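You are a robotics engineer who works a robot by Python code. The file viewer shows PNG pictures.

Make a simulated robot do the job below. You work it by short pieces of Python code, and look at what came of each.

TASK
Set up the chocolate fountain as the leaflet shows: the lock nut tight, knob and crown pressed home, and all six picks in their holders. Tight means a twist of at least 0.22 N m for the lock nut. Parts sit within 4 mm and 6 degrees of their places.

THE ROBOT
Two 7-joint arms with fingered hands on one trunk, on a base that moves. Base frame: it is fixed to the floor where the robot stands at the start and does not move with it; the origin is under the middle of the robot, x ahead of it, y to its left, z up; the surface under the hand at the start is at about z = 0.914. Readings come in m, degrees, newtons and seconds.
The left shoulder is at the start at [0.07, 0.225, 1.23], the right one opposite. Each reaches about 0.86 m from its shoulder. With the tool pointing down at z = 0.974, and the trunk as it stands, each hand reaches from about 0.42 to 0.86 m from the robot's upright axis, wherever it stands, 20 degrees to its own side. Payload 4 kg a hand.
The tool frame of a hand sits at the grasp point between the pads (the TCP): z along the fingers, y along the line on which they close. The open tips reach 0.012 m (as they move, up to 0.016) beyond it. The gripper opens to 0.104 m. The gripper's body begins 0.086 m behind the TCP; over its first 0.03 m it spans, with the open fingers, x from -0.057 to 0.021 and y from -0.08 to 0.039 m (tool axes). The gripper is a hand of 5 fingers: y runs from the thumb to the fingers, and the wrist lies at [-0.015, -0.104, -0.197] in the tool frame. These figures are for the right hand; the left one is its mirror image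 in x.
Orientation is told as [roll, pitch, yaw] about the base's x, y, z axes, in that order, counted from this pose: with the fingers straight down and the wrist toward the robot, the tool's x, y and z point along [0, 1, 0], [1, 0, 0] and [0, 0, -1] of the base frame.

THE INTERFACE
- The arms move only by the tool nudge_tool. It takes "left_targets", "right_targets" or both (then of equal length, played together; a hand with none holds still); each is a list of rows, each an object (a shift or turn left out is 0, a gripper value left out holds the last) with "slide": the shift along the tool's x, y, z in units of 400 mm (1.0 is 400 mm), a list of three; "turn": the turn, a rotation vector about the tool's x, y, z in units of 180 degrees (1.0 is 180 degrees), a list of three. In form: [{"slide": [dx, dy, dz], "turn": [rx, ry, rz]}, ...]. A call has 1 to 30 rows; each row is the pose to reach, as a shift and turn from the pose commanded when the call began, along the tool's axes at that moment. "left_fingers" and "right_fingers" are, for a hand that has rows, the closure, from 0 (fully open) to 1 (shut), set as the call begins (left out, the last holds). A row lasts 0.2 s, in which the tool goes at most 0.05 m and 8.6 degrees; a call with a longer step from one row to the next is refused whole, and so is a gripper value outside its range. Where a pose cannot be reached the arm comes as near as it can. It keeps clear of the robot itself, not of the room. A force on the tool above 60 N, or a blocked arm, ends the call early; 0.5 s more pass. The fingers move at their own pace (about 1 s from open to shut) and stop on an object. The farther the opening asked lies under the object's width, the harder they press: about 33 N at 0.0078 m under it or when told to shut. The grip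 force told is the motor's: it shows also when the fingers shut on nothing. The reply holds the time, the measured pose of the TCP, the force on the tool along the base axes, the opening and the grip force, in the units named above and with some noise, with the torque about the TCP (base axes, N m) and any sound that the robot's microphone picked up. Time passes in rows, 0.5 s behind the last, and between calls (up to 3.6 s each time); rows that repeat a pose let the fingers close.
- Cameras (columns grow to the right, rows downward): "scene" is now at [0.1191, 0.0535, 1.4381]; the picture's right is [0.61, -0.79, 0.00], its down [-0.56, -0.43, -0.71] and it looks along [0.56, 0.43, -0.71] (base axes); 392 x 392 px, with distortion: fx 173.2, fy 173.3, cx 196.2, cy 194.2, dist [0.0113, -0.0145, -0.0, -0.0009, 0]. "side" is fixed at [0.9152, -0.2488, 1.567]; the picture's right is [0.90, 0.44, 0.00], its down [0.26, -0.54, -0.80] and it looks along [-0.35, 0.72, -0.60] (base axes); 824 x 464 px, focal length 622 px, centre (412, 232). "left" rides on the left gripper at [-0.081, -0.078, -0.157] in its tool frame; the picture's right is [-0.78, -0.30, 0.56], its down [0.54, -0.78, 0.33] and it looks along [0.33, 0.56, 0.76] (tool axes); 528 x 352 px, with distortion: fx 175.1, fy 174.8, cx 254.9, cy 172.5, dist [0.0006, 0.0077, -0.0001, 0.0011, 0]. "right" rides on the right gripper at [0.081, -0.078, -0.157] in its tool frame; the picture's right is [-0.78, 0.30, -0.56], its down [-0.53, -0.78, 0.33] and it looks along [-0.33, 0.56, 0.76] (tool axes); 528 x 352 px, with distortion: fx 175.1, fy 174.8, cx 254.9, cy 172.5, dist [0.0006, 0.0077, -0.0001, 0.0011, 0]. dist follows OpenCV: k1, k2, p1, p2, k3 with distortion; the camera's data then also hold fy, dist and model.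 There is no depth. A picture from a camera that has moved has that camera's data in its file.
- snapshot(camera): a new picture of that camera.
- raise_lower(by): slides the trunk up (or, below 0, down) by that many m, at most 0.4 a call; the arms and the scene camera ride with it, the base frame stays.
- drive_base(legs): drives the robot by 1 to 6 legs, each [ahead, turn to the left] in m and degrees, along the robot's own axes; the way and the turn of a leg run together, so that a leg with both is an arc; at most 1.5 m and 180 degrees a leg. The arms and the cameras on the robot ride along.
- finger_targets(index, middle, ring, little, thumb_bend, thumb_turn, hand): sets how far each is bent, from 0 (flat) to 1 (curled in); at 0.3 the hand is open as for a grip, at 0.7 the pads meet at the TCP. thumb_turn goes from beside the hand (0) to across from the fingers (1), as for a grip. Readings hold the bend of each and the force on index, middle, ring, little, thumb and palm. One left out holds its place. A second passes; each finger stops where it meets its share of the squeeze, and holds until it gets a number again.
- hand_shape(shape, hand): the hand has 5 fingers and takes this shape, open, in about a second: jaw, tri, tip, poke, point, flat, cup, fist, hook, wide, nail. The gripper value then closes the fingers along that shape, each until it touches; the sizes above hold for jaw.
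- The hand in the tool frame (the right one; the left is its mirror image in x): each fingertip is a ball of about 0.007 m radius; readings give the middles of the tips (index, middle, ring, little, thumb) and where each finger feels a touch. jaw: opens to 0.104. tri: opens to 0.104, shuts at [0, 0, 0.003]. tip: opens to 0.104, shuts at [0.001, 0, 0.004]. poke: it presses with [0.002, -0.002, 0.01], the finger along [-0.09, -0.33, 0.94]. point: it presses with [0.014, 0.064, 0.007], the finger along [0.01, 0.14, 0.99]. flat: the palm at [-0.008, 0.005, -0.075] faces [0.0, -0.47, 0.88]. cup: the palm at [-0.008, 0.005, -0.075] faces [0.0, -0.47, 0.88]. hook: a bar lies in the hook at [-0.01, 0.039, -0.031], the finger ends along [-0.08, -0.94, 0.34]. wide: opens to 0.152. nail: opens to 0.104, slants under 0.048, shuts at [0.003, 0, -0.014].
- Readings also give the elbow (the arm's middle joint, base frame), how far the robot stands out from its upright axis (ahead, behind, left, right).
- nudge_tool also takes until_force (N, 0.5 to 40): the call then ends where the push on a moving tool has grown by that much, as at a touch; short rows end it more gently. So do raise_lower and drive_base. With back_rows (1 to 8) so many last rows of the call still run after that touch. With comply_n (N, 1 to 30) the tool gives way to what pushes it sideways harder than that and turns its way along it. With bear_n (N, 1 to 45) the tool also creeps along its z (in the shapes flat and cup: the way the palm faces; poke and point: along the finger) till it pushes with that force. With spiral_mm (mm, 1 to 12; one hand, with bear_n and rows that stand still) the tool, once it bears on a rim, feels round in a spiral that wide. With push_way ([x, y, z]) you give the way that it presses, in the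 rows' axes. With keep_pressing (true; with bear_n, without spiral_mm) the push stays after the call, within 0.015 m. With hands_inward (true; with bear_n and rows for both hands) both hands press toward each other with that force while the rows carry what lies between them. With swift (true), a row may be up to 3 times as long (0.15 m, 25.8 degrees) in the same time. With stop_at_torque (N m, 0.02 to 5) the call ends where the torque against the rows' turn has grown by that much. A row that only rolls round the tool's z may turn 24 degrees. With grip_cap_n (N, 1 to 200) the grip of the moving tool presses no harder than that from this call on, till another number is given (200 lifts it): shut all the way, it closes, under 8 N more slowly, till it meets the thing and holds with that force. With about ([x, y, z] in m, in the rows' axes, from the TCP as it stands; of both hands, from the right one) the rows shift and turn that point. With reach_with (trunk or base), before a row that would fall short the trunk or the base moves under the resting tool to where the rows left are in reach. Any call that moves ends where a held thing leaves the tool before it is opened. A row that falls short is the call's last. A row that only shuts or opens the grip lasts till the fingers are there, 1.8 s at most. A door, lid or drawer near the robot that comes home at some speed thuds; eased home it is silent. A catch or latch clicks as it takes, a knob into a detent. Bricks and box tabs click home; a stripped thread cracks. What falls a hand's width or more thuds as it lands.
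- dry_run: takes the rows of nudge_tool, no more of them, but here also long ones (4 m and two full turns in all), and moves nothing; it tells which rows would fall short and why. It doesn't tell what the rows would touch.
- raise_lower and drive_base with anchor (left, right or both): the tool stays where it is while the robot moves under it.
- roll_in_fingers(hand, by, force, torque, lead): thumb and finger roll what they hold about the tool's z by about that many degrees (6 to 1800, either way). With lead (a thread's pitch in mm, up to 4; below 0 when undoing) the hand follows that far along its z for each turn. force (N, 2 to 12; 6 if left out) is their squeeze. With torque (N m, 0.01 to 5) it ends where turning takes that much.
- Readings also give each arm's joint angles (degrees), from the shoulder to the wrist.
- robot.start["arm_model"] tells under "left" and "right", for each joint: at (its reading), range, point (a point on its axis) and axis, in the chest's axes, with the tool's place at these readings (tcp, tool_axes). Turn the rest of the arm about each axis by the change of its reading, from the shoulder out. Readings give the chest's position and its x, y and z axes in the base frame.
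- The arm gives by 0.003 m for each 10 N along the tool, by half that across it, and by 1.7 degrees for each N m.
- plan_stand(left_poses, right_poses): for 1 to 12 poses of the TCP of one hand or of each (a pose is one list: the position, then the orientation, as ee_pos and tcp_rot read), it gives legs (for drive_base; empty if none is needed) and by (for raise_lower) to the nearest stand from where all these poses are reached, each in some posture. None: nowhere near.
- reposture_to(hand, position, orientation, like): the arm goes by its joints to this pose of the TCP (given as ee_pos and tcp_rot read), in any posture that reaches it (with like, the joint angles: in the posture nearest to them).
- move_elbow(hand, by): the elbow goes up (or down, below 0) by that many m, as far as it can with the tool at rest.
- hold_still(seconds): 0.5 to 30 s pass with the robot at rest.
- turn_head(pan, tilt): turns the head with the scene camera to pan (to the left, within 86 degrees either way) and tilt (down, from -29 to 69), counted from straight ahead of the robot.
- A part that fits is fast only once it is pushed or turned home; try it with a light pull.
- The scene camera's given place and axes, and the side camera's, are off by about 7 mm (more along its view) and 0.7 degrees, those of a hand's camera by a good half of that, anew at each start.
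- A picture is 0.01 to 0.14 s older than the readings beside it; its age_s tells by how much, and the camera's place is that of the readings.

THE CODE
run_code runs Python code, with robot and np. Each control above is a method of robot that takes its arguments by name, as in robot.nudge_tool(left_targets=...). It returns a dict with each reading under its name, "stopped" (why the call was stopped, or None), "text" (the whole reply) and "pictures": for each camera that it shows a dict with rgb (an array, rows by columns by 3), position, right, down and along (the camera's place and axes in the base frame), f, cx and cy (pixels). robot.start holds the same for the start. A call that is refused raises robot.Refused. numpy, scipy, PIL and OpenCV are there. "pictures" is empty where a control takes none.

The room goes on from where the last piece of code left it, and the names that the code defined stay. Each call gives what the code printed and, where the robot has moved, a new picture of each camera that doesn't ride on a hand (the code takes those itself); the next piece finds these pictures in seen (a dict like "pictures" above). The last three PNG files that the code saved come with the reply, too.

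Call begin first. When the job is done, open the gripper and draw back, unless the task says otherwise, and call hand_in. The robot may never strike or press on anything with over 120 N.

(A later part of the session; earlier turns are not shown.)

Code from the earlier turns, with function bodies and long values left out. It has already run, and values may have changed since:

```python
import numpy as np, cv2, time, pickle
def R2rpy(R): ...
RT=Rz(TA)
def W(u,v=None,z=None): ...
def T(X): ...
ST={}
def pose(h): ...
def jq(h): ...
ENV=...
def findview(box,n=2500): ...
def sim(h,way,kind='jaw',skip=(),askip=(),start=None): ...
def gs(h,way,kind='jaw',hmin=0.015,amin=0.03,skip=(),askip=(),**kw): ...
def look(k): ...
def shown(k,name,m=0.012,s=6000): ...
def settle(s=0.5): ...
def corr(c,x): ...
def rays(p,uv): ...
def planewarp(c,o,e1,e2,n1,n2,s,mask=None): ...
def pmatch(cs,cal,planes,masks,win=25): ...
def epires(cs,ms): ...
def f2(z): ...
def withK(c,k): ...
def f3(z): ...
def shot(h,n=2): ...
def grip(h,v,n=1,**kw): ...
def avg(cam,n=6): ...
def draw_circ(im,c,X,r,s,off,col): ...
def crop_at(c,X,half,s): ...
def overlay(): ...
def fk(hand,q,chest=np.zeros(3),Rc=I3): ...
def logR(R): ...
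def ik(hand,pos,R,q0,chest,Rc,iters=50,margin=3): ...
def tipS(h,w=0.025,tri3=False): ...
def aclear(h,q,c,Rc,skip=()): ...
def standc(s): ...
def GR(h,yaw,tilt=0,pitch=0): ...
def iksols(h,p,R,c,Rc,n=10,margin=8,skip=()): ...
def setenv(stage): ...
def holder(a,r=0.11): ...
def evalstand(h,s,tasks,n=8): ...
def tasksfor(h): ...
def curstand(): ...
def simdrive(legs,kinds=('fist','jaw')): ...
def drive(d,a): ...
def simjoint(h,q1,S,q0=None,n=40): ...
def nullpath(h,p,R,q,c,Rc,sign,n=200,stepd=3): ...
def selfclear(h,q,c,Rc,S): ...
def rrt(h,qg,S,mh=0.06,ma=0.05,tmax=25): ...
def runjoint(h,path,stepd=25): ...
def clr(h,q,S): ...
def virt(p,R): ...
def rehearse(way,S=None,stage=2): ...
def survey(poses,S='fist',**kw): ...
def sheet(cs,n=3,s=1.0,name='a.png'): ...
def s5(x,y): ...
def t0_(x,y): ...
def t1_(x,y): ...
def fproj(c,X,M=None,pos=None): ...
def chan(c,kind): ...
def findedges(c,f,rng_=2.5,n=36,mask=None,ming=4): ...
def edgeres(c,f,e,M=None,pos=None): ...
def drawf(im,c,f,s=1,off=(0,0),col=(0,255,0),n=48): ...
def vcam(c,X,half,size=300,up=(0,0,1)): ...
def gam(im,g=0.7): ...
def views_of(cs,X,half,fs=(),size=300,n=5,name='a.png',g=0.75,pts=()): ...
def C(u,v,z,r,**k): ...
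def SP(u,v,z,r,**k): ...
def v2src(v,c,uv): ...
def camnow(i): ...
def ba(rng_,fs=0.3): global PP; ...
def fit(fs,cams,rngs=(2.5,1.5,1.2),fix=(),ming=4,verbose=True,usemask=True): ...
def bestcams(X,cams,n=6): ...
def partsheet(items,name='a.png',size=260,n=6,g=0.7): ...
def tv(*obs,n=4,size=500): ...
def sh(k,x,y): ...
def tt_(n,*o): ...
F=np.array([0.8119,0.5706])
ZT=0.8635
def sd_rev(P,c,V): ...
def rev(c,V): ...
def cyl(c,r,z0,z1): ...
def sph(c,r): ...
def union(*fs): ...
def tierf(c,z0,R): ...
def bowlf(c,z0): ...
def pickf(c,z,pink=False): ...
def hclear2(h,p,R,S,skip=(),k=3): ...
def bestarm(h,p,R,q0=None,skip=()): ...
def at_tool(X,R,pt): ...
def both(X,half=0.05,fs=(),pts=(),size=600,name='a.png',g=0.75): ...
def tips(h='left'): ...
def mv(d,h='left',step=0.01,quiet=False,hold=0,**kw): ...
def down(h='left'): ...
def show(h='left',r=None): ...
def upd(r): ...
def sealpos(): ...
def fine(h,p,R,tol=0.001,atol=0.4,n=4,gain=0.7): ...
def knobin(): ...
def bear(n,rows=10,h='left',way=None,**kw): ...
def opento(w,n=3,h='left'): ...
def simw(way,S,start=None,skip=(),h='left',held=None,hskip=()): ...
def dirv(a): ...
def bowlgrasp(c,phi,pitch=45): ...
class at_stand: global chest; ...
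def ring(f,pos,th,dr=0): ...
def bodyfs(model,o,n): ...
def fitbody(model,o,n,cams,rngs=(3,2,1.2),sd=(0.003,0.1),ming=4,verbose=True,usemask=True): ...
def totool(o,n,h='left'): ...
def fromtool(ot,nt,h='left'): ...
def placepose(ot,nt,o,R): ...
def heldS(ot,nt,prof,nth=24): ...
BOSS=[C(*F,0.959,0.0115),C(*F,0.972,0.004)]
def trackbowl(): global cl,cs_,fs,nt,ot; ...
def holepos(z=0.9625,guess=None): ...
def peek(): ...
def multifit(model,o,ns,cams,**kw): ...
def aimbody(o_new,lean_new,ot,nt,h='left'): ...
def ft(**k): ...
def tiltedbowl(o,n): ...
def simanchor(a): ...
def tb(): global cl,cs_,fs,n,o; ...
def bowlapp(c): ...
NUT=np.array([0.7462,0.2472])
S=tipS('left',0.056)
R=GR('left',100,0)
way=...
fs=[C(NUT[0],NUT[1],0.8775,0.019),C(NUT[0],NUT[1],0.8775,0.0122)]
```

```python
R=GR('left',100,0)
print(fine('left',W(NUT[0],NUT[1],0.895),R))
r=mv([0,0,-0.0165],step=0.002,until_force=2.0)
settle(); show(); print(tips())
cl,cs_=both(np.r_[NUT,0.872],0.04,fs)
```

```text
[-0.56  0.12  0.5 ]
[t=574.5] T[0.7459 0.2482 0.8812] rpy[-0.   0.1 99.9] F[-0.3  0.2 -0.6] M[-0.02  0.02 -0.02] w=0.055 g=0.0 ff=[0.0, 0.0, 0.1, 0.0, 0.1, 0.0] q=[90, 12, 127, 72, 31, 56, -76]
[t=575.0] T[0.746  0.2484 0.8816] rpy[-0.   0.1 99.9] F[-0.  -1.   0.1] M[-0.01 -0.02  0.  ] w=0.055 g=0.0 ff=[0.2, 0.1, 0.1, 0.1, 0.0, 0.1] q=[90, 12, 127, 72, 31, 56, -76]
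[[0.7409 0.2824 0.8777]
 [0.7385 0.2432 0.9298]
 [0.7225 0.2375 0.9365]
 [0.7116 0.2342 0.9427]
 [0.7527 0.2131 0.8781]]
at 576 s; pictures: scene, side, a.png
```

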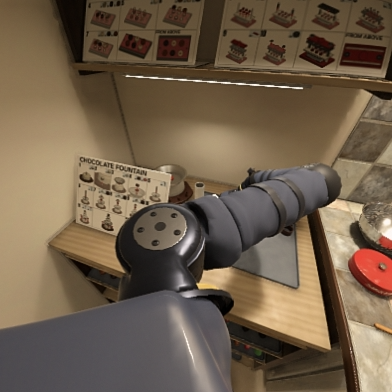

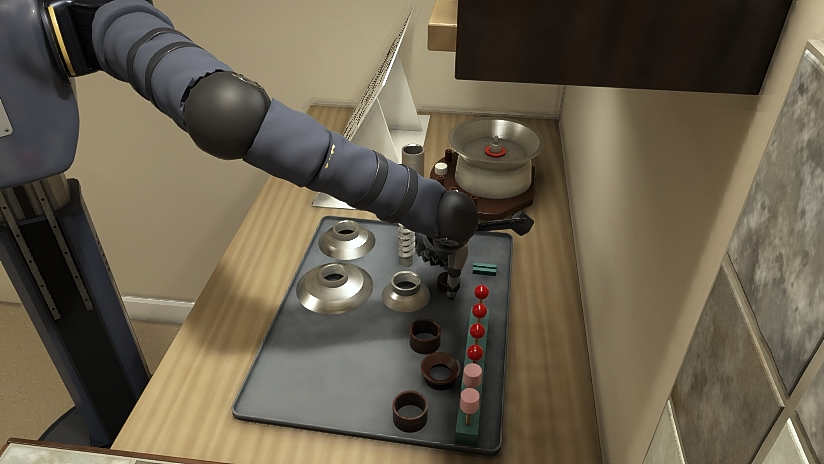

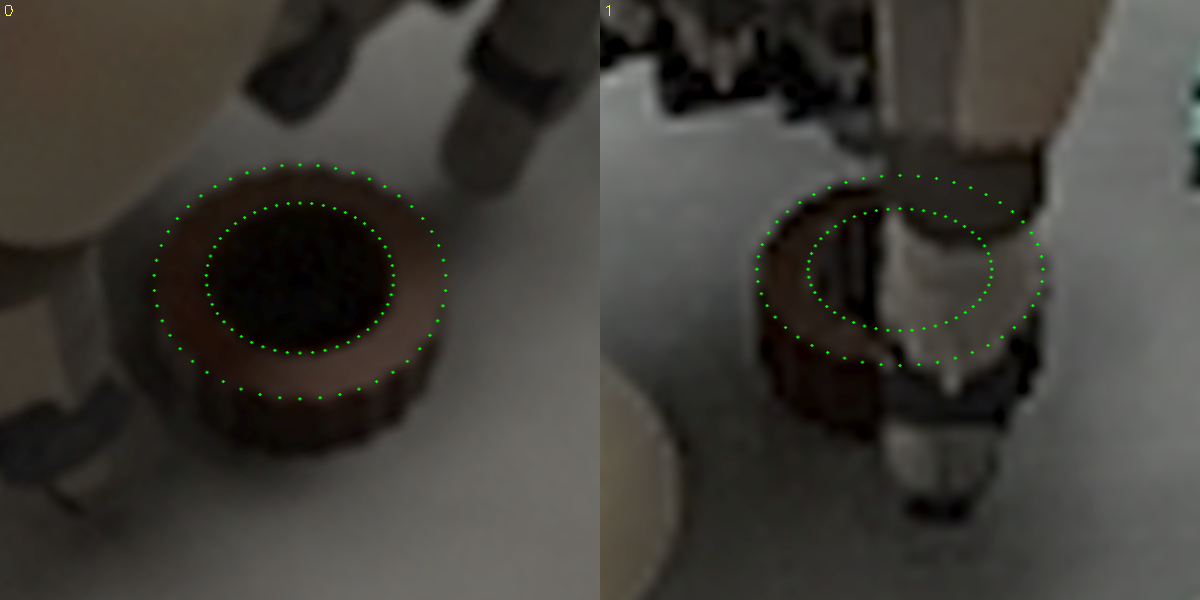

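```python
r=mv([0.0002,-0.0008,-0.0055],step=0.001,until_force=2.0)
settle(); show(); print(tips()[[0,4]])
if r['stopped']: mv([0,0,0.001])
grip('left',1.0,8,grip_cap_n=14); show(); print(tips()[[0,4]])
cl,cs_=both(np.r_[NUT,0.872],0.04,fs)
```

```text
[t=578.1] T[0.7462 0.2467 0.8764] rpy[ 0.   0.  99.9] F[0.6 0.3 1.3] M[ 0.06 -0.01 -0.01] w=0.0553 g=0.0 ff=[1.3, 0.1, 0.0, 0.0, 0.0, 0.0] q=[90, 12, 127, 71, 31, 56, -75]
   >> ['left_touch: [[-0.0026, 0.0387, 0.012], -, -, -, -]', "stopped in row 6 (left hand): the force on the tool changed by as much as was asked; the commanded pose now lies on the row's line, as far along as the tool got"]
[t=578.6] T[0.7462 0.2467 0.8764] rpy[ 0.   0.  99.9] F[ 0.4 -0.9  2. ] M[ 0.01  0.01 -0.03] w=0.0556 g=0.1 ff=[1.3, 0.0, 0.0, 0.0, 0.0, 0.1] q=[90, 12, 127, 71, 31, 56, -75]
   >> ['left_touch: [[-0.0031, 0.0386, 0.012], -, -, -, -]']
[[0.7404 0.2808 0.8718]
 [0.7528 0.2114 0.8728]]
[t=579.3] T[0.7463 0.2456 0.8773] rpy[ 0.   0.  99.9] F[1.2 1.  0.2] M[-0.04 -0.02  0.01] w=0.0568 g=0.1 ff=[0.1, 0.0, 0.1, 0.1, 0.0, 0.1] q=[90, 12, 127, 72, 31, 56, -75]
[t=582.0] T[0.7465 0.2456 0.8773] rpy[-0.   0.1 99.9] F[-0.2  0.4  0.6] M[-0.01  0.    0.01] w=0.0332 g=14.0 ff=[12.9, 0.0, 0.1, 0.0, 12.8, 0.0] q=[90, 12, 127, 72, 31, 56, -75]
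   >> ['left_touch: [[-0.0011, 0.0183, 0.0038], -, -, -, [-0.0001, -0.0195, 0.0022]]']
[[0.7417 0.2679 0.8727]
 [0.7512 0.2207 0.8744]]
at 583 s; pictures: scene, side, a.png
```

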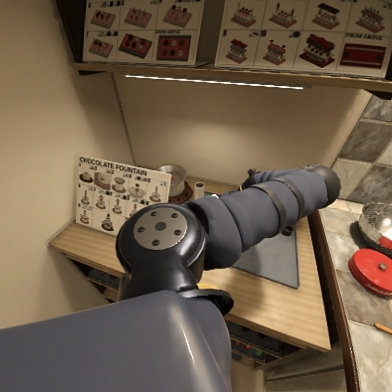

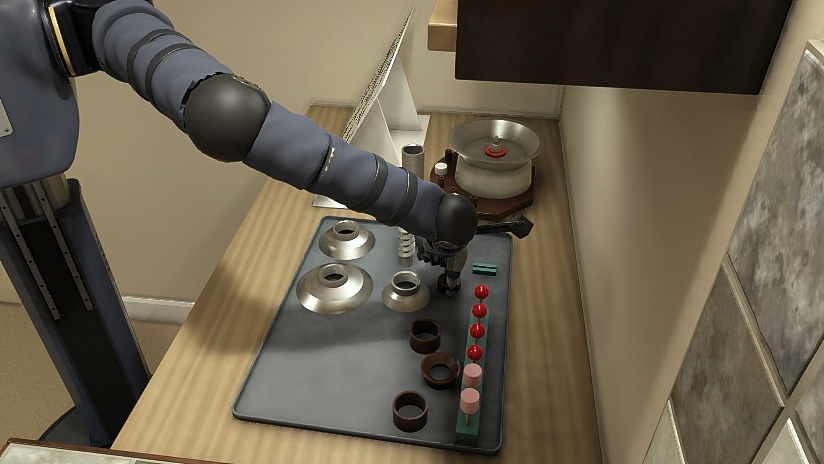

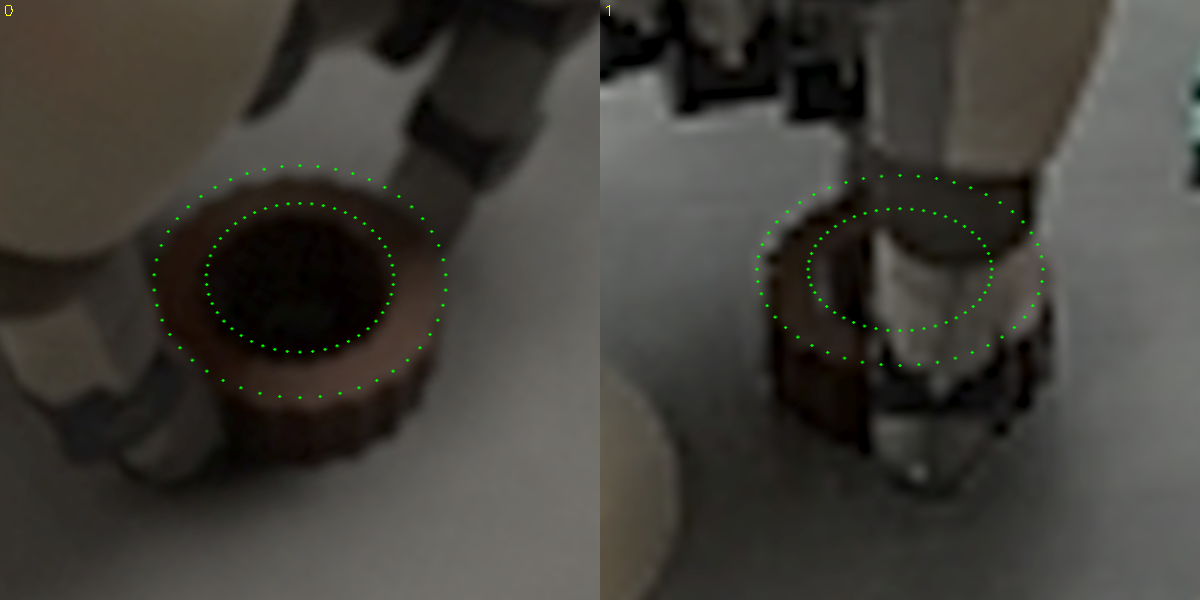

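```python
ENV.pop('nut',None)
mv([0,0,0.012],step=0.004,quiet=True); mv([0.008,0,0.035],step=0.012)
settle(); p,R=pose('left')
o0=T(p)+np.array([0,0,-0.0138])
MN=[(0.014,0.0188,{}),(0.014,0.0122,{}),(0.0,0.0188,{})]
cl=shot('left'); cs_=shot('side')
o,n,fs=fitbody(MN[:2],o0,[0,0,1],[cl,cs_],sd=(0.002,0.05))
views_of([cl,cs_],o+[0,0,0.007],0.04,bodyfs(MN,o,n),600,2)
print(totool(o,n)); show()
```

```text
[t=585.0] T[0.7535 0.2463 0.9245] rpy[-0.   0.1 99.9] F[-0.6 -0.8 -0.5] M[ 0.01 -0.03  0.01] w=0.0332 g=14.1 ff=[12.8, 0.0, 0.0, 0.0, 12.8, 0.0] q=[95, 11, 124, 74, 30, 58, -78]
   >> ['left_touch: [[-0.0013, 0.0187, 0.0034], -, -, -, [0.0004, -0.0205, 0.0032]]']
body [0.7546 0.2467 0.9103] lean deg (u,v) [ 0.7 -0.3] n 135 med 0.3
(array([-0.0009,  0.0001,  0.0139]), array([-0.0102, -0.0096, -0.9999]))
[t=586.5] T[0.7537 0.2464 0.9242] rpy[-0.   0.1 99.9] F[ 0.7 -0.1  0.1] M[-0.03 -0.01  0.  ] w=0.0332 g=13.8 ff=[12.7, 0.0, 0.0, 0.1, 12.7, 0.0] q=[95, 11, 124, 74, 30, 58, -78]
   >> ['left_touch: [[-0.0004, 0.0178, 0.0039], -, -, -, [-0.0014, -0.02, 0.0035]]']
at 587 s; pictures: scene, side, a.png
```

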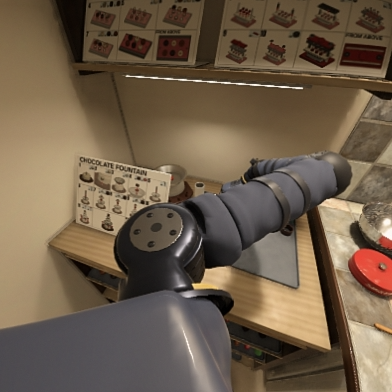

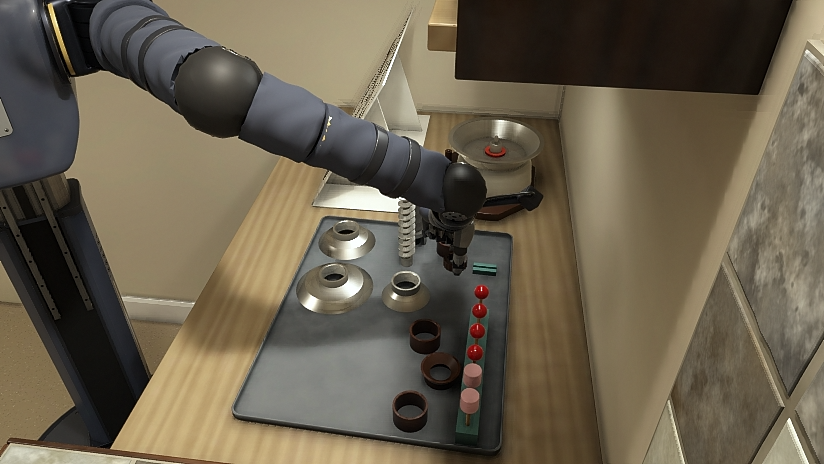

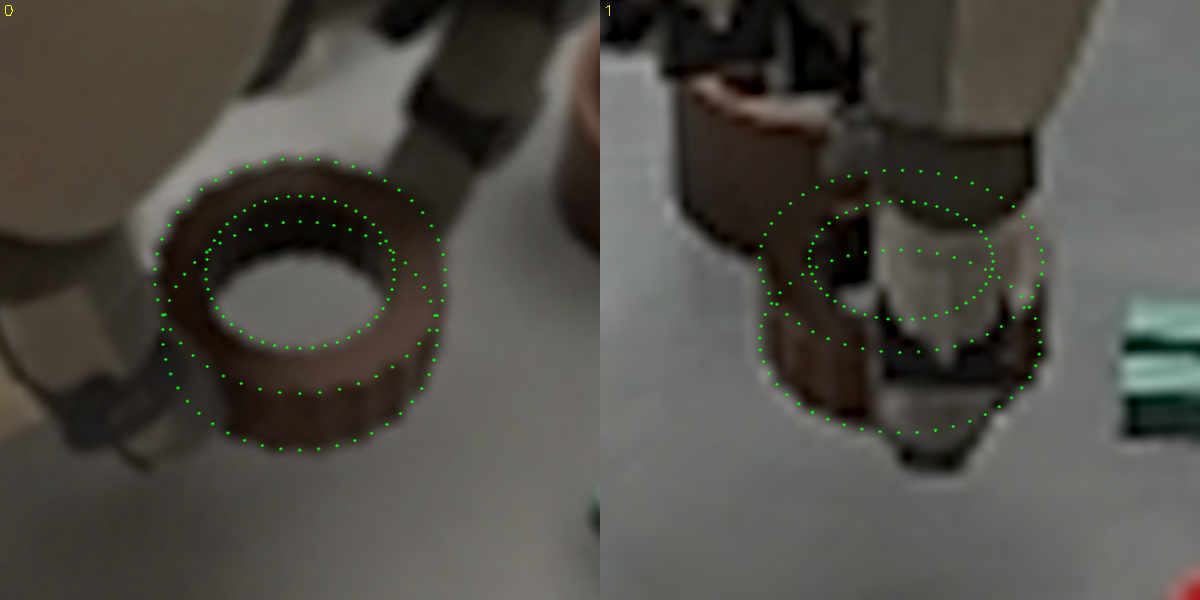

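```python
ot,nt=np.array([-0.0009,0.0001,0.0139]),np.array([0,0,-1.])
S=tipS('left',0.036); HS=heldS(ot,nt,[(0.019,0),(0.019,0.014)])
R=GR('left',90,0)
way=[(W(0.785,0.30,0.99),GR('left',95,0)),(W(0.80,0.43,1.012),R),(W(0.8116,0.57,1.012),R),(W(0.8116,0.57,0.994),R)]
simw(way,S,held=HS)
gs('left',way,S,hmin=0.008,step=0.02)
print(fine('left',W(0.8116,0.57,0.985),R))
cl,cs_=both(np.r_[F,0.965],0.04,BOSS)
show()
```

```text
[0.785 0.3   0.99 ] hand (0.0211, 'auger', 43) arm (0.1072, 'shelf') obj (0.0496, 'tS') err 0.0 [103, 17, 119, 75, 25, 56, -89] min|q6| 56
[0.8   0.43  1.012] hand (0.0396, 'bowl', 28) arm (0.0743, 'shelf') obj (0.0406, 'bowl') err 0.0002 [109, 30, 114, 76, 22, 45, -104] min|q6| 45
[0.812 0.57  1.012] hand (0.028, 'boss', 28) arm (0.0664, 'shelf') obj (0.0241, 'boss') err 0.0002 [112, 50, 110, 63, 21, 43, -113] min|q6| 43
[0.812 0.57  0.994] hand (0.0196, 'boss', 28) arm (0.0719, 'shelf') obj (0.0149, 'boss') err 0.0002 [109, 51, 113, 62, 21, 42, -112] min|q6| 42
[t=591.3] T[0.8086 0.5719 0.992 ] rpy[ 0.   0.1 90.2] F[-0.8 -0.4  0.3] M[-0.01  0.01  0.01] w=0.0331 g=13.9 ff=[12.7, 0.0, 0.1, 0.1, 12.8, 0.1] q=[109, 51, 113, 62, 21, 42, -112]
   >> ['left_touch: [[-0.0014, 0.0179, 0.0037], -, -, -, [-0.0006, -0.0202, 0.003]]']
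   sim ((0.0196, 'boss', 28), (0.0664, 'shelf', 8), np.float64(0.0002), array([ 109.,   51.,  113.,   62.,   21.,   42., -112.])) now arm (0.0776, 'shelf', 8)
[-0.92 -0.5  -0.9 ]
[t=597.8] T[0.8107 0.5696 0.984 ] rpy[ 0.1 -0.2 90.1] F[-0.3 -0.2  0. ] M[-0.03 -0.02  0.01] w=0.0318 g=14.1 ff=[12.2, 0.0, 0.1, 0.1, 12.2, 0.0] q=[107, 51, 115, 62, 20, 42, -111]
   >> ['left_touch: [[0.0001, 0.0182, 0.0045], -, -, -, [-0.0012, -0.0195, 0.0033]]']
at 598 s; pictures: scene, side, a.png
```

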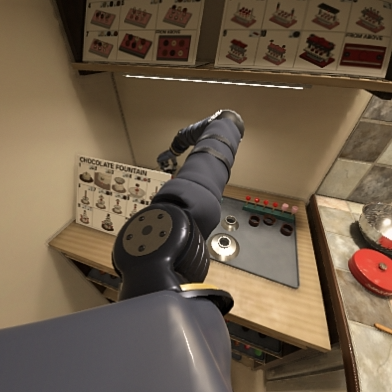

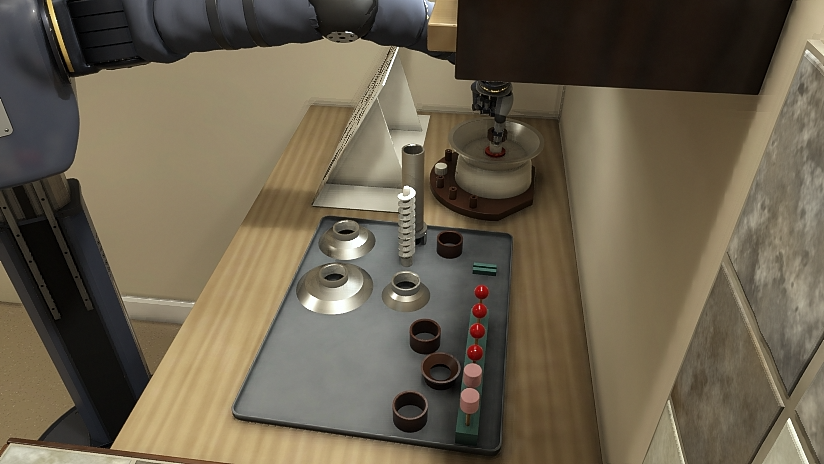

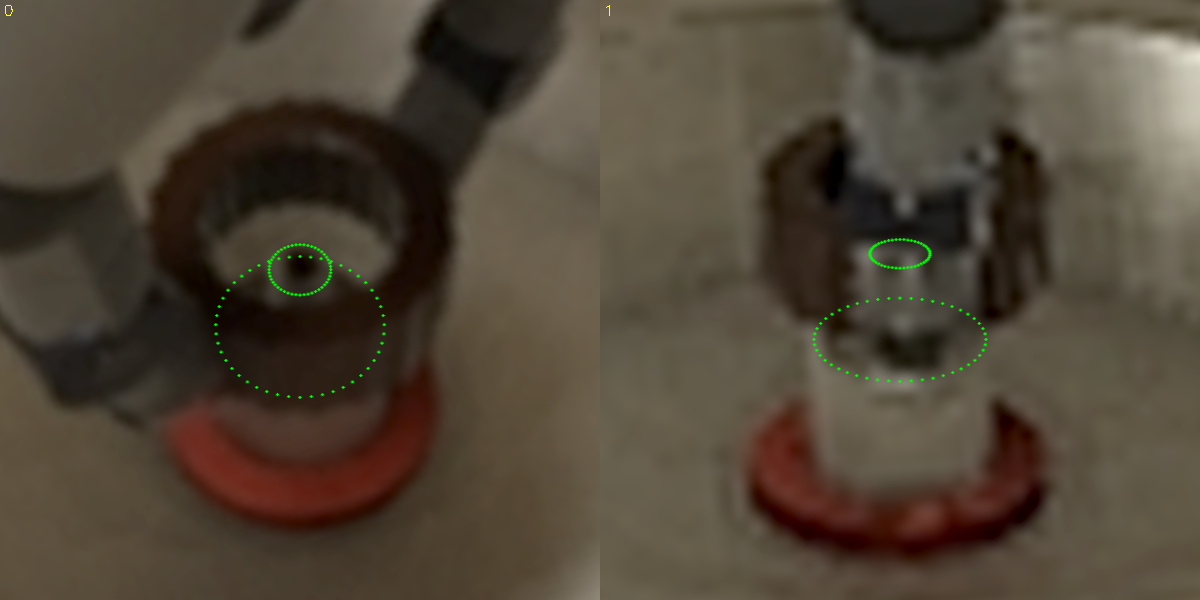

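```python
r=mv([-0.0004,0.0004,-0.008],step=0.004,until_force=2.5)
if not r['stopped']: r=mv([0,0,-0.022],step=0.0015,until_force=3.0)
cl,cs_=both(np.r_[F,0.955],0.04,BOSS)
show()
```

```text
[t=598.8] T[0.8117 0.5717 0.9773] rpy[ 0.1 -0.2 90.1] F[0.6 0.4 0.9] M[0. 0. 0.] w=0.0319 g=14.0 ff=[12.7, 0.0, 0.0, 0.1, 12.7, 0.1] q=[106, 52, 116, 61, 20, 41, -111]
   >> ['left_touch: [[-0.0002, 0.0185, 0.0038], -, -, -, [-0.0003, -0.0199, 0.0031]]']
[t=601.6] T[0.8121 0.571  0.9633] rpy[ 0.1 -0.2 90.1] F[ 2.4  1.4 -0.1] M[ 0.    0.01 -0.02] w=0.0319 g=13.8 ff=[13.6, 0.0, 0.0, 0.1, 12.8, 0.1] q=[104, 52, 118, 60, 20, 41, -110]
   >> ['left_touch: [[0.0003, 0.0176, 0.0039], -, -, -, [0.0002, -0.0205, 0.0026]]', "stopped in row 11 (left hand): the force on the tool changed by as much as was asked; the commanded pose now lies on the row's line, as far along as the tool got"]
[t=602.6] T[0.812  0.5711 0.9633] rpy[ 0.1 -0.2 90.1] F[1.5 2.  0. ] M[-0.   -0.04 -0.03] w=0.0319 g=14.0 ff=[13.6, 0.0, 0.0, 0.0, 12.8, 0.1] q=[104, 52, 118, 60, 20, 41, -110]
   >> ['left_touch: [[0.0001, 0.0186, 0.0044], -, -, -, [-0.0006, -0.0194, 0.003]]']
at 603 s; pictures: scene, side, a.png
```

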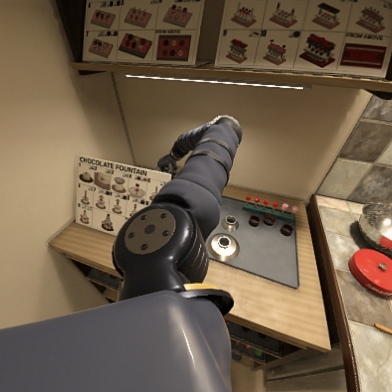

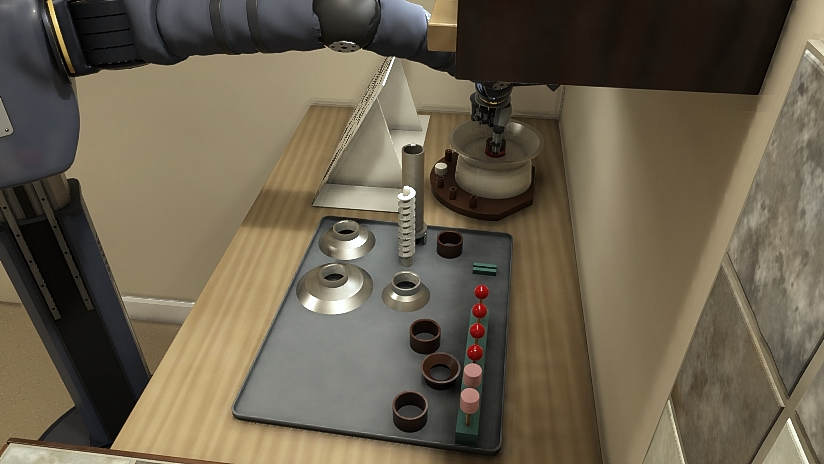

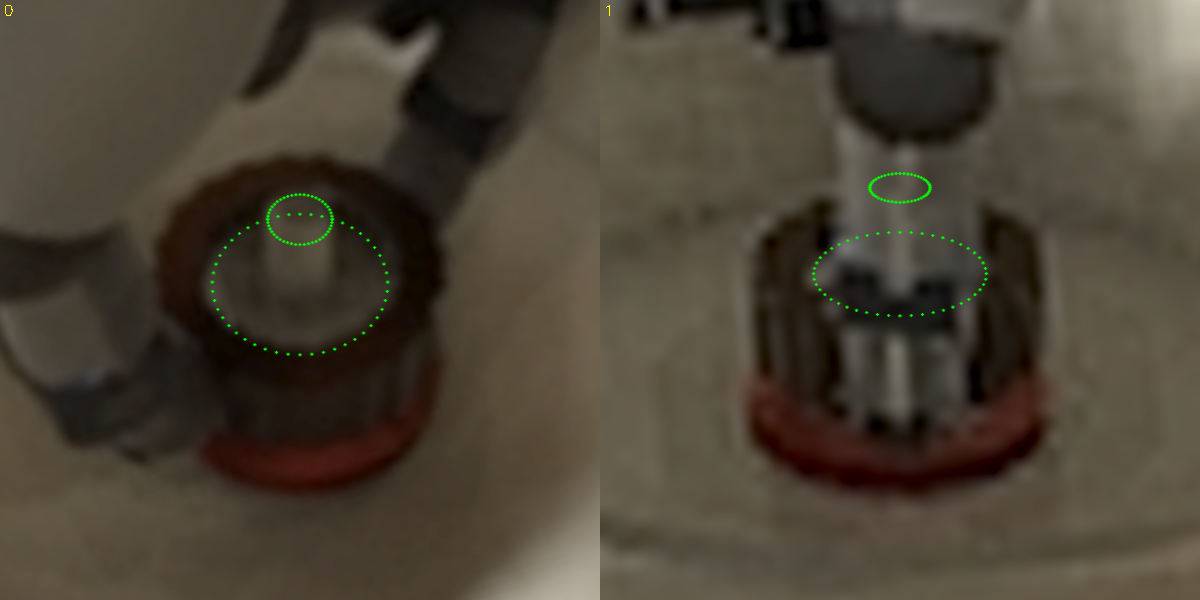

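```python
mv([0.0003,0.0003,0],hold=2)
r=mv([0,0,-0.008],step=0.001,until_force=4.0)
settle(1); show()
cl,cs_=both(np.r_[F,0.95],0.04,BOSS)
```

```text
[t=603.3] T[0.8122 0.5712 0.9634] rpy[ 0.1 -0.2 90.1] F[ 0.5  0.3 -1.7] M[-0.   -0.01 -0.03] w=0.0318 g=13.9 ff=[13.1, 0.1, 0.0, 0.0, 13.1, 0.1] q=[104, 53, 118, 60, 20, 41, -110]
   >> ['left_touch: [[0.0006, 0.0179, 0.0043], -, -, -, [-0.0008, -0.0201, 0.0031]]']
[t=604.7] T[0.8123 0.5712 0.963 ] rpy[ 0.1 -0.2 90.1] F[-0.3  0.2  1.3] M[-0.02  0.03 -0.01] w=0.0319 g=14.0 ff=[13.7, 0.0, 0.0, 0.1, 13.2, 0.0] q=[103, 53, 118, 60, 20, 41, -110]
   >> ['left_touch: [[-0.0005, 0.0185, 0.004], -, -, -, [0.0017, -0.0208, 0.003]]', "stopped in row 4 (left hand): the force on the tool changed by as much as was asked; the commanded pose now lies on the row's line, as far along as the tool got"]
[t=605.7] T[0.8123 0.5712 0.963 ] rpy[ 0.1 -0.2 90.1] F[-0.5  0.8  1.8] M[-0.05  0.01  0.01] w=0.0319 g=14.1 ff=[13.7, 0.0, 0.0, 0.0, 13.3, 0.1] q=[103, 53, 118, 60, 20, 41, -110]
   >> ['left_touch: [[-0.0002, 0.0174, 0.0048], -, -, -, [0.0011, -0.0192, 0.0037]]']
at 607 s; pictures: scene, side, a.png
```

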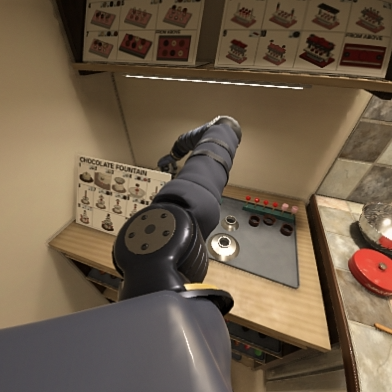

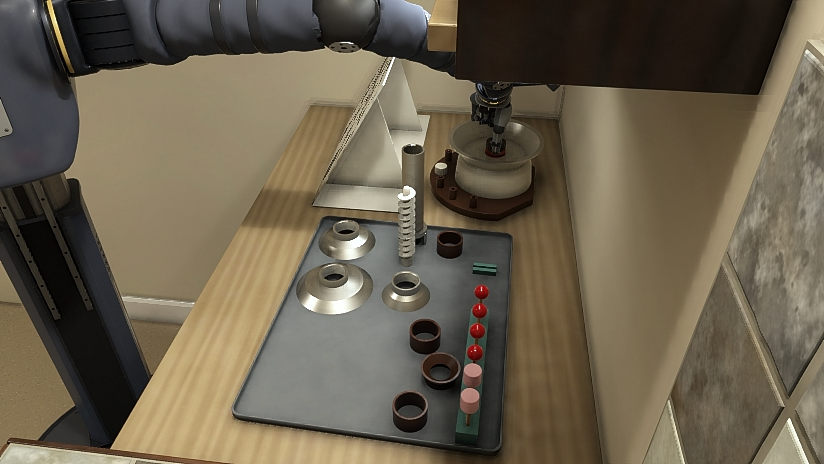

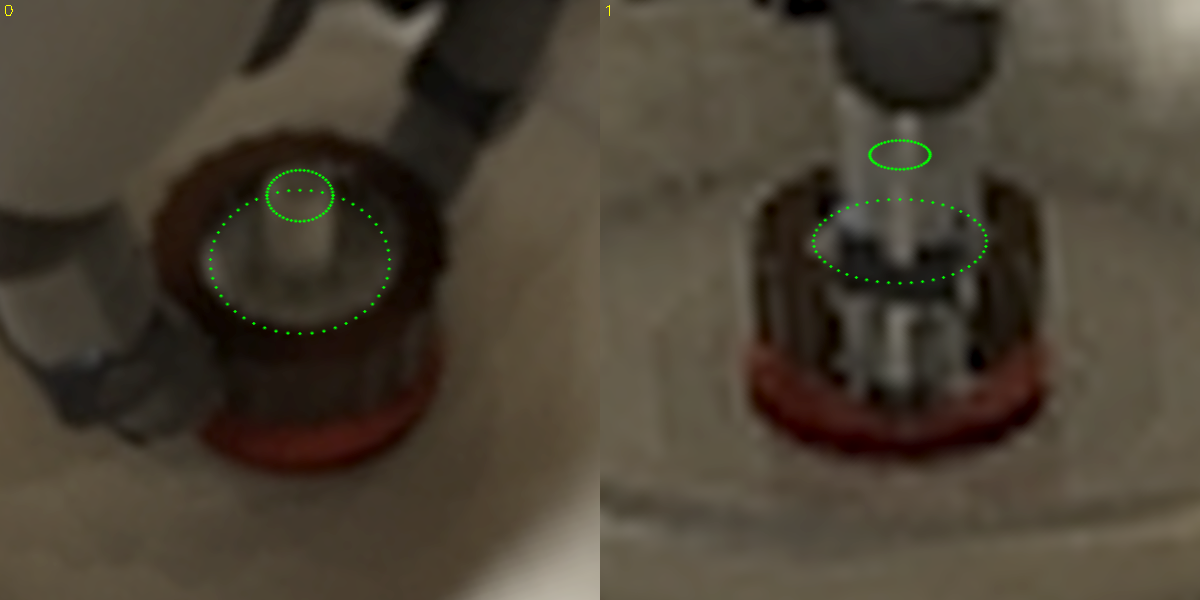

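```python
p,R=pose('left')
simw([(p,GR('left',55,0))],S,skip=('boss','seal'))
simw([(p,GR('left',125,0))],S,skip=('boss','seal'))
def turnz(a,step=5,h='left',dz=0,**kw):
    n=int(np.ceil(abs(a)/step)); rows=[{'turn':[0,0,a*i/n/180],'slide':[0,0,dz*i/n/0.4]} for i in range(1,n+1)]
    r=upd(robot.nudge_tool(**{h+'_targets':rows},**kw)); show(h); return r
r=turnz(30,3,bear_n=3,stop_at_torque=0.12)
settle(1); show()
cl,cs_=both(np.r_[F,0.95],0.04,BOSS)
```

```text
[0.812 0.571 0.963] hand (0.0175, 'bowl', 28) arm (0.0784, 'shelf') obj (9,) err 0.0 [132, 57, 115, 75, 10, 10, -146] min|q6| 10
[0.812 0.571 0.963] hand (0.0167, 'back', 13) arm (0.0633, 'back') obj (9,) err 0.0001 [80, 66, 130, 21, 25, 83, -75] min|q6| 45
[t=609.1] T[0.8111 0.5693 0.9629] rpy[ 0.1 -0.2 60.2] F[1.8 0.2 2.2] M[0.01 0.01 0.06] w=0.0319 g=14.7 ff=[14.8, 0.0, 0.0, 0.1, 12.6, 0.0] q=[126, 56, 116, 74, 12, 13, -139]
   >> ['left_touch: [[0.0003, 0.018, 0.0035], -, -, -, [0.0013, -0.0204, 0.0035]]']
[t=610.1] T[0.8112 0.5694 0.9628] rpy[ 0.1 -0.2 60.2] F[1.9 0.6 3.4] M[-0.02  0.05  0.03] w=0.0319 g=14.4 ff=[14.3, 0.0, 0.0, 0.0, 13.2, 0.1] q=[126, 56, 116, 74, 12, 13, -139]
   >> ['left_touch: [[0.0001, 0.0178, 0.0042], -, -, -, [0.0013, -0.0194, 0.0028]]']
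at 611 s; pictures: scene, side, a.png
```

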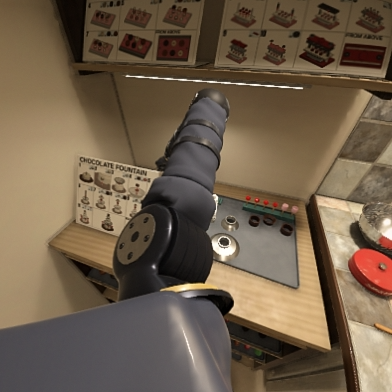

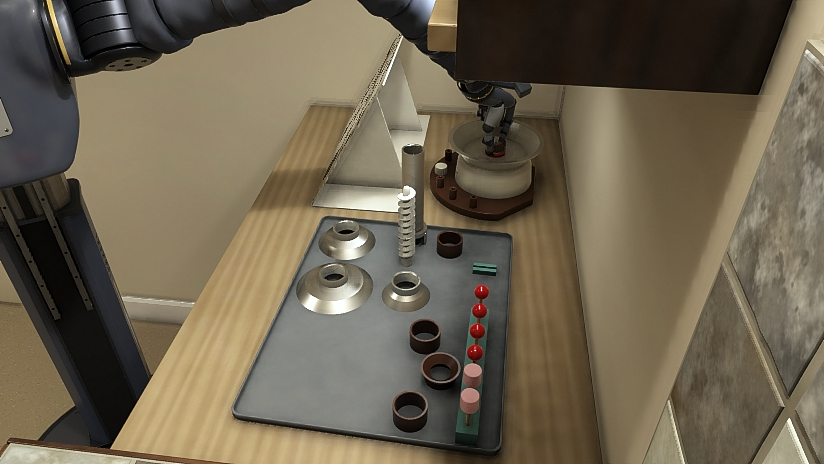

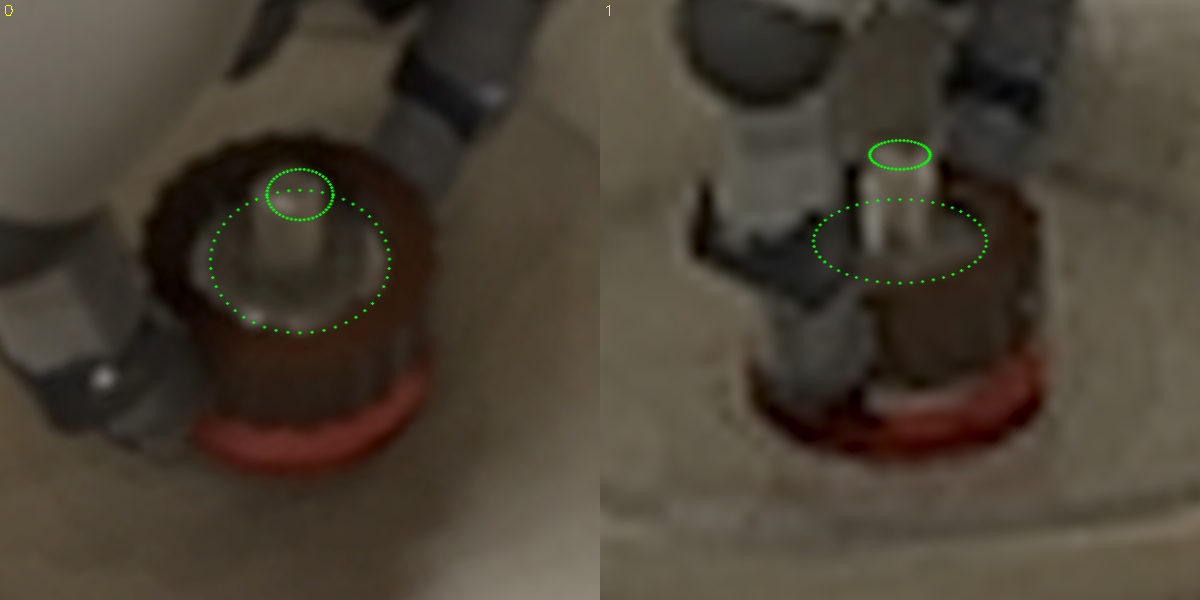

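```python
mv([0,0,0.0006],quiet=True)
opento(0.050,3)
turnz(-30,5)
print(fine('left',W(0.812,0.5708,0.9615),GR('left',90,0)))
r=upd(robot.roll_in_fingers(hand='left',by=360,force=6,torque=0.15,lead=3)); show(); print(r['text'][-900:])
cl,cs_=both(np.r_[F,0.95],0.04,BOSS)
```

```text
[t=614.9] T[0.8118 0.5693 0.959 ] rpy[-0.1 -0.2 90.1] F[0.4 0.6 0.8] M[-0.03  0.02 -0.04] w=0.0498 g=0.1 ff=[0.0, 0.1, 0.1, 0.0, 0.0, 0.0] q=[103, 53, 119, 60, 20, 40, -109]
[ 0.05  0.23 -0.1 ]
[t=644.2] T[0.8121 0.5709 0.9611] rpy[ 0.4  0.  90. ] F[-0.7 -0.2  0.8] M[0.01 0.02 0.  ] w=0.0441 g=0.1 ff=[0.0, 0.0, 0.0, 0.1, 0.0, 0.0] q=[103, 53, 119, 60, 19, 41, -109]
   >> ['fingers rolled: 360.0', 'strokes: 12']
ot: [0.1, -0.1, -58.2]
right_wrist_force: [0.3, 0.6, 0.5]
right_mean force: [0.08, -0.11, -0.17]
right_ft_torque: [0.01, -0.02, -0.01]
right_width: 0.0262
right_gripper_force: 0.0
right_shape: tip
right_bend: [0.6, 0.93, 0.95, 0.96, 0.61, 1.0]
right_finger forces: [0.0, 0.1, 0.0, 0.1, 0.0, 0.0]
right_fingertips: [[0.0003, 0.0197, 0.0033], [-0.0089, -0.0042, -0.0476], [-0.0255, -0.0072, -0.0551], [-0.0359, -0.0076, -0.0605], [-0.0002, -0.0212, 0.0026]]
right_joint angles: [120.6, 64.3, -100.4, 134.5, -105.6, 92.1, -92.3]
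right_elbow: [-0.1944, -0.3137, 1.3441]
trunk travel left (down, up): [-0.758, 0.182]
robot x, y, heading: [-0.0413, 0.221, -38.4]
stands out: [0.486, 0.27, 0.882, 0.579]
chest position: [-0.0398, 0.222, 1.2625]
chest axes: [[0.7846, -0.62, -0.0001], [0.62, 0.7846, -0.0001], [0.0002, 0.0, 1.0]]
head pan, tilt: [75.0, 40.0]
stops so far: 2
fingers rolled: 360.0
strokes: 12
at 645 s; pictures: scene, side, a.png
```

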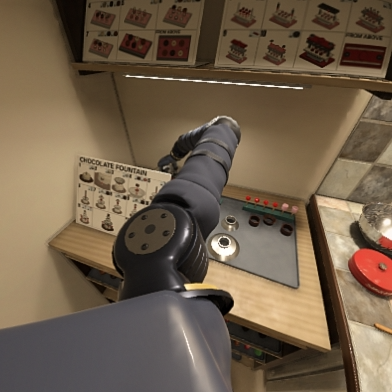

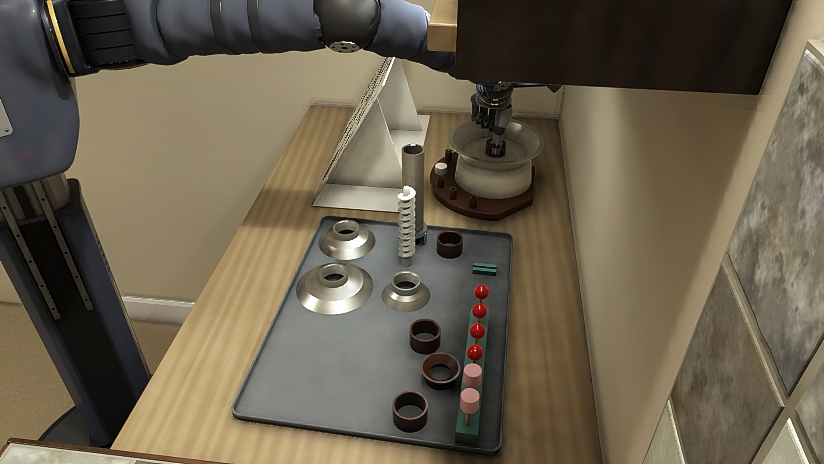

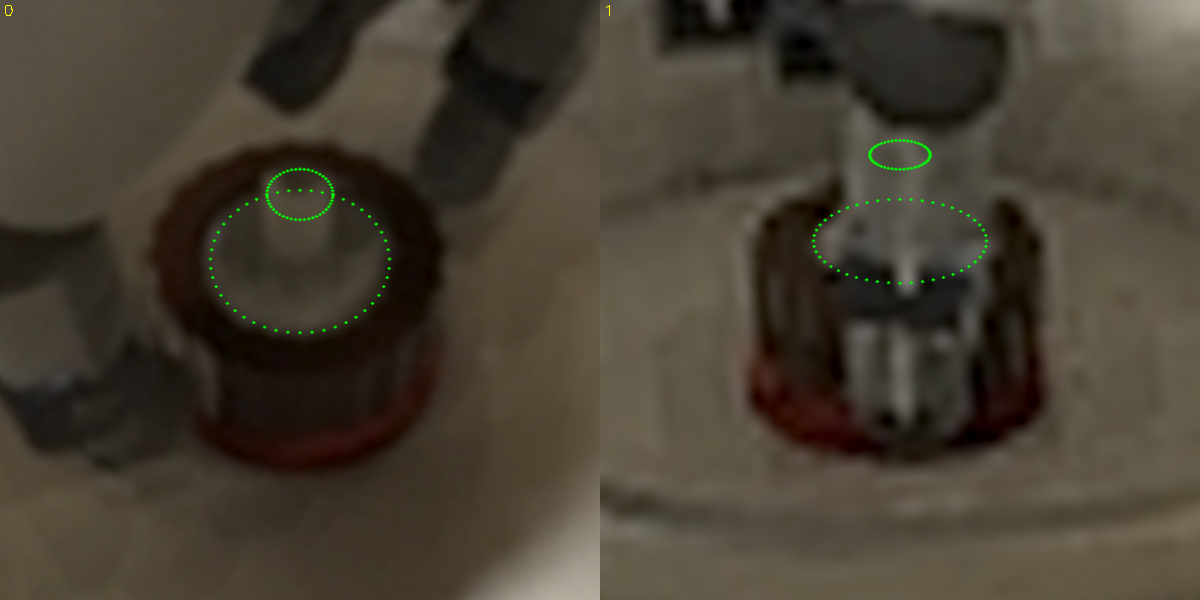

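```python
mv([0,0,-0.002],quiet=True)
r=upd(robot.roll_in_fingers(hand='left',by=720,force=6,torque=0.15,lead=2.5)); show()
cl,cs_=both(np.r_[F,0.95],0.04,BOSS)
```

```text
[t=696.3] T[0.8111 0.5708 0.9559] rpy[ 0.7  0.  63.1] F[1.  0.9 0.4] M[ 0.03  0.01 -0.01] w=0.044 g=0.0 ff=[0.0, 0.0, 0.0, 0.0, 0.0, 0.0] q=[122, 55, 118, 72, 12, 16, -135]
   >> ['fingers rolled: 584.0', 'strokes: 18', 'stopped: the twist at the wrist rose to the torque asked for']
at 697 s; pictures: scene, side, a.png
```

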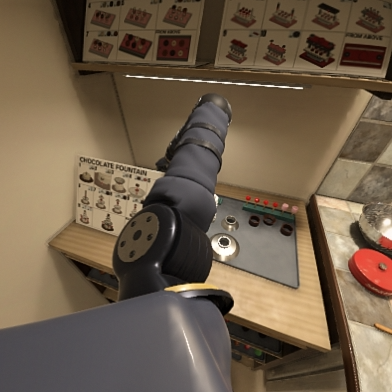

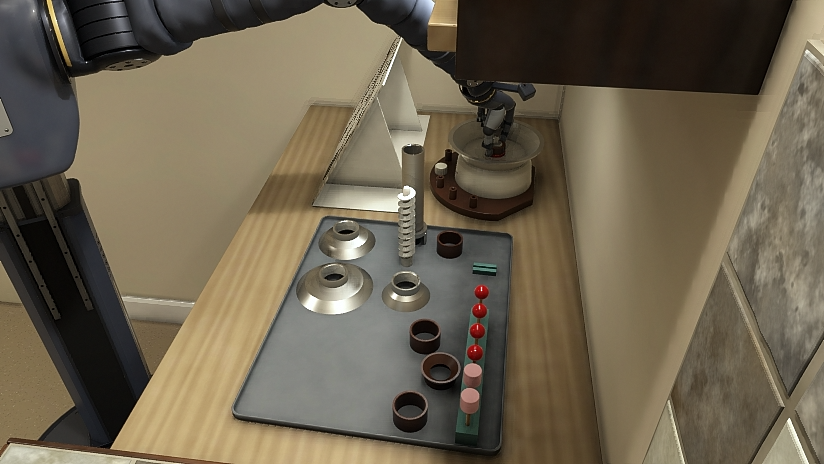

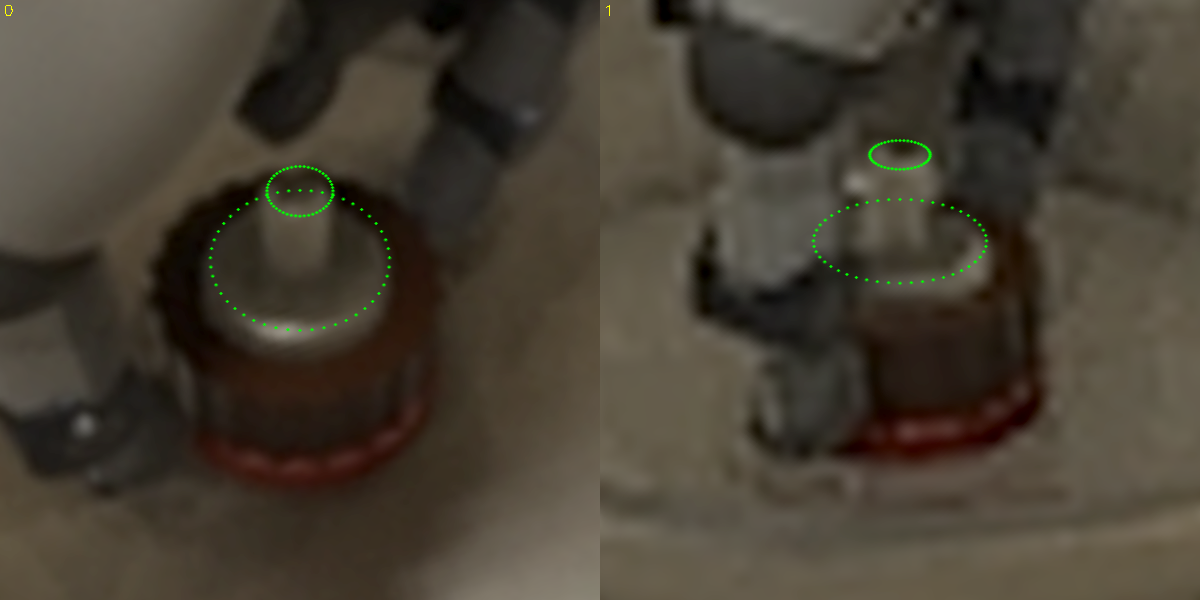

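```python
def wrench(n=4,h='left'):
    Fs=[];Ms=[]
    for i in range(n):
        settle(0.5); Fs.append(T(ST[h+'_wrist_force'])); Ms.append(T(ST[h+'_ft_torque']))
    return np.mean(Fs,0).round(1),np.mean(Ms,0).round(3)
opento(0.050,2)
turnz(-32,5)
print(fine('left',W(0.812,0.5708,0.9545),GR('left',95,0)))
print('zero',wrench())
grip('left',1.0,8,grip_cap_n=30); show(); print(wrench())
for i in range(10):
    r=upd(robot.nudge_tool(left_targets=[{'turn':[0,0,1.5/180]},{'turn':[0,0,3/180]}]))
    Fm,Mm=wrench(3); print(i,np.round(R2rpy(RT.T@pose('left')[1]),1),Fm,Mm,ST['left_width'],ST['left_finger forces'],ST['left_touch'])
    if Mm[2]>0.28 or np.linalg.norm(Fm)>12: break
cl,cs_=both(np.r_[F,0.95],0.04,BOSS)
```

```text
[t=699.9] T[0.8113 0.5712 0.9556] rpy[ 0.8 -0.5 95.1] F[-0.  -0.3 -1.2] M[-0.04 -0.01  0.01] w=0.0488 g=0.0 ff=[0.0, 0.0, 0.1, 0.0, 0.1, 0.0] q=[100, 54, 120, 56, 19, 46, -103]
[-0.32  0.68  1.6 ]
zero (array([-0.1, -0.3,  0.2]), array([-0.007,  0.002,  0.005]))
[t=709.4] T[0.8127 0.5706 0.9559] rpy[-0.4 -0.1 94.9] F[ 2.7 -0.1  0.4] M[0.03 0.03 0.03] w=0.0295 g=30.3 ff=[26.6, 0.1, 0.0, 0.0, 27.0, 0.0] q=[101, 54, 120, 57, 19, 45, -104]
   >> ['left_touch: [[0.0005, 0.0178, 0.0044], -, -, -, [0.0007, -0.0201, 0.0028]]']
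(array([ 2. , -0.8,  0.1]), array([ 0.026, -0.001, -0.002]))
0 [-0.3 -0.1 92.5] [ 0.1 -1.  -0.1] [0.016 0.005 0.06 ] 0.0285 [26.4, 0.0, 0.0, 0.0, 27.4, 0.0] [[0.0002, 0.0176, 0.0035], None, None, None, [-0.0008, -0.0195, 0.0027]]
1 [-0.4 -0.2 89.6] [ 2.  -1.2 -0.3] [ 0.014 -0.001  0.173] 0.0286 [25.7, 0.1, 0.0, 0.0, 29.4, 0.0] [[-0.0002, 0.018, 0.0037], None, None, None, [-0.0015, -0.0206, 0.0033]]
2 [-0.1 -0.2 86.6] [ 3.8 -0.6  0.3] [ 0.018 -0.01   0.24 ] 0.0284 [26.8, 0.0, 0.0, 0.0, 29.7, 0.0] [[-0.0001, 0.0174, 0.0042], None, None, None, [-0.002, -0.0202, 0.0028]]
3 [-0.5 -0.4 83.8] [ 4.8 -1.3  0.3] [ 0.032 -0.029  0.303] 0.0288 [26.1, 0.1, 0.0, 0.0, 29.9, 0.0] [[-0.0014, 0.0184, 0.0045], None, None, None, [0.0017, -0.0199, 0.0014]]
at 721 s; pictures: scene, side, a.png
```

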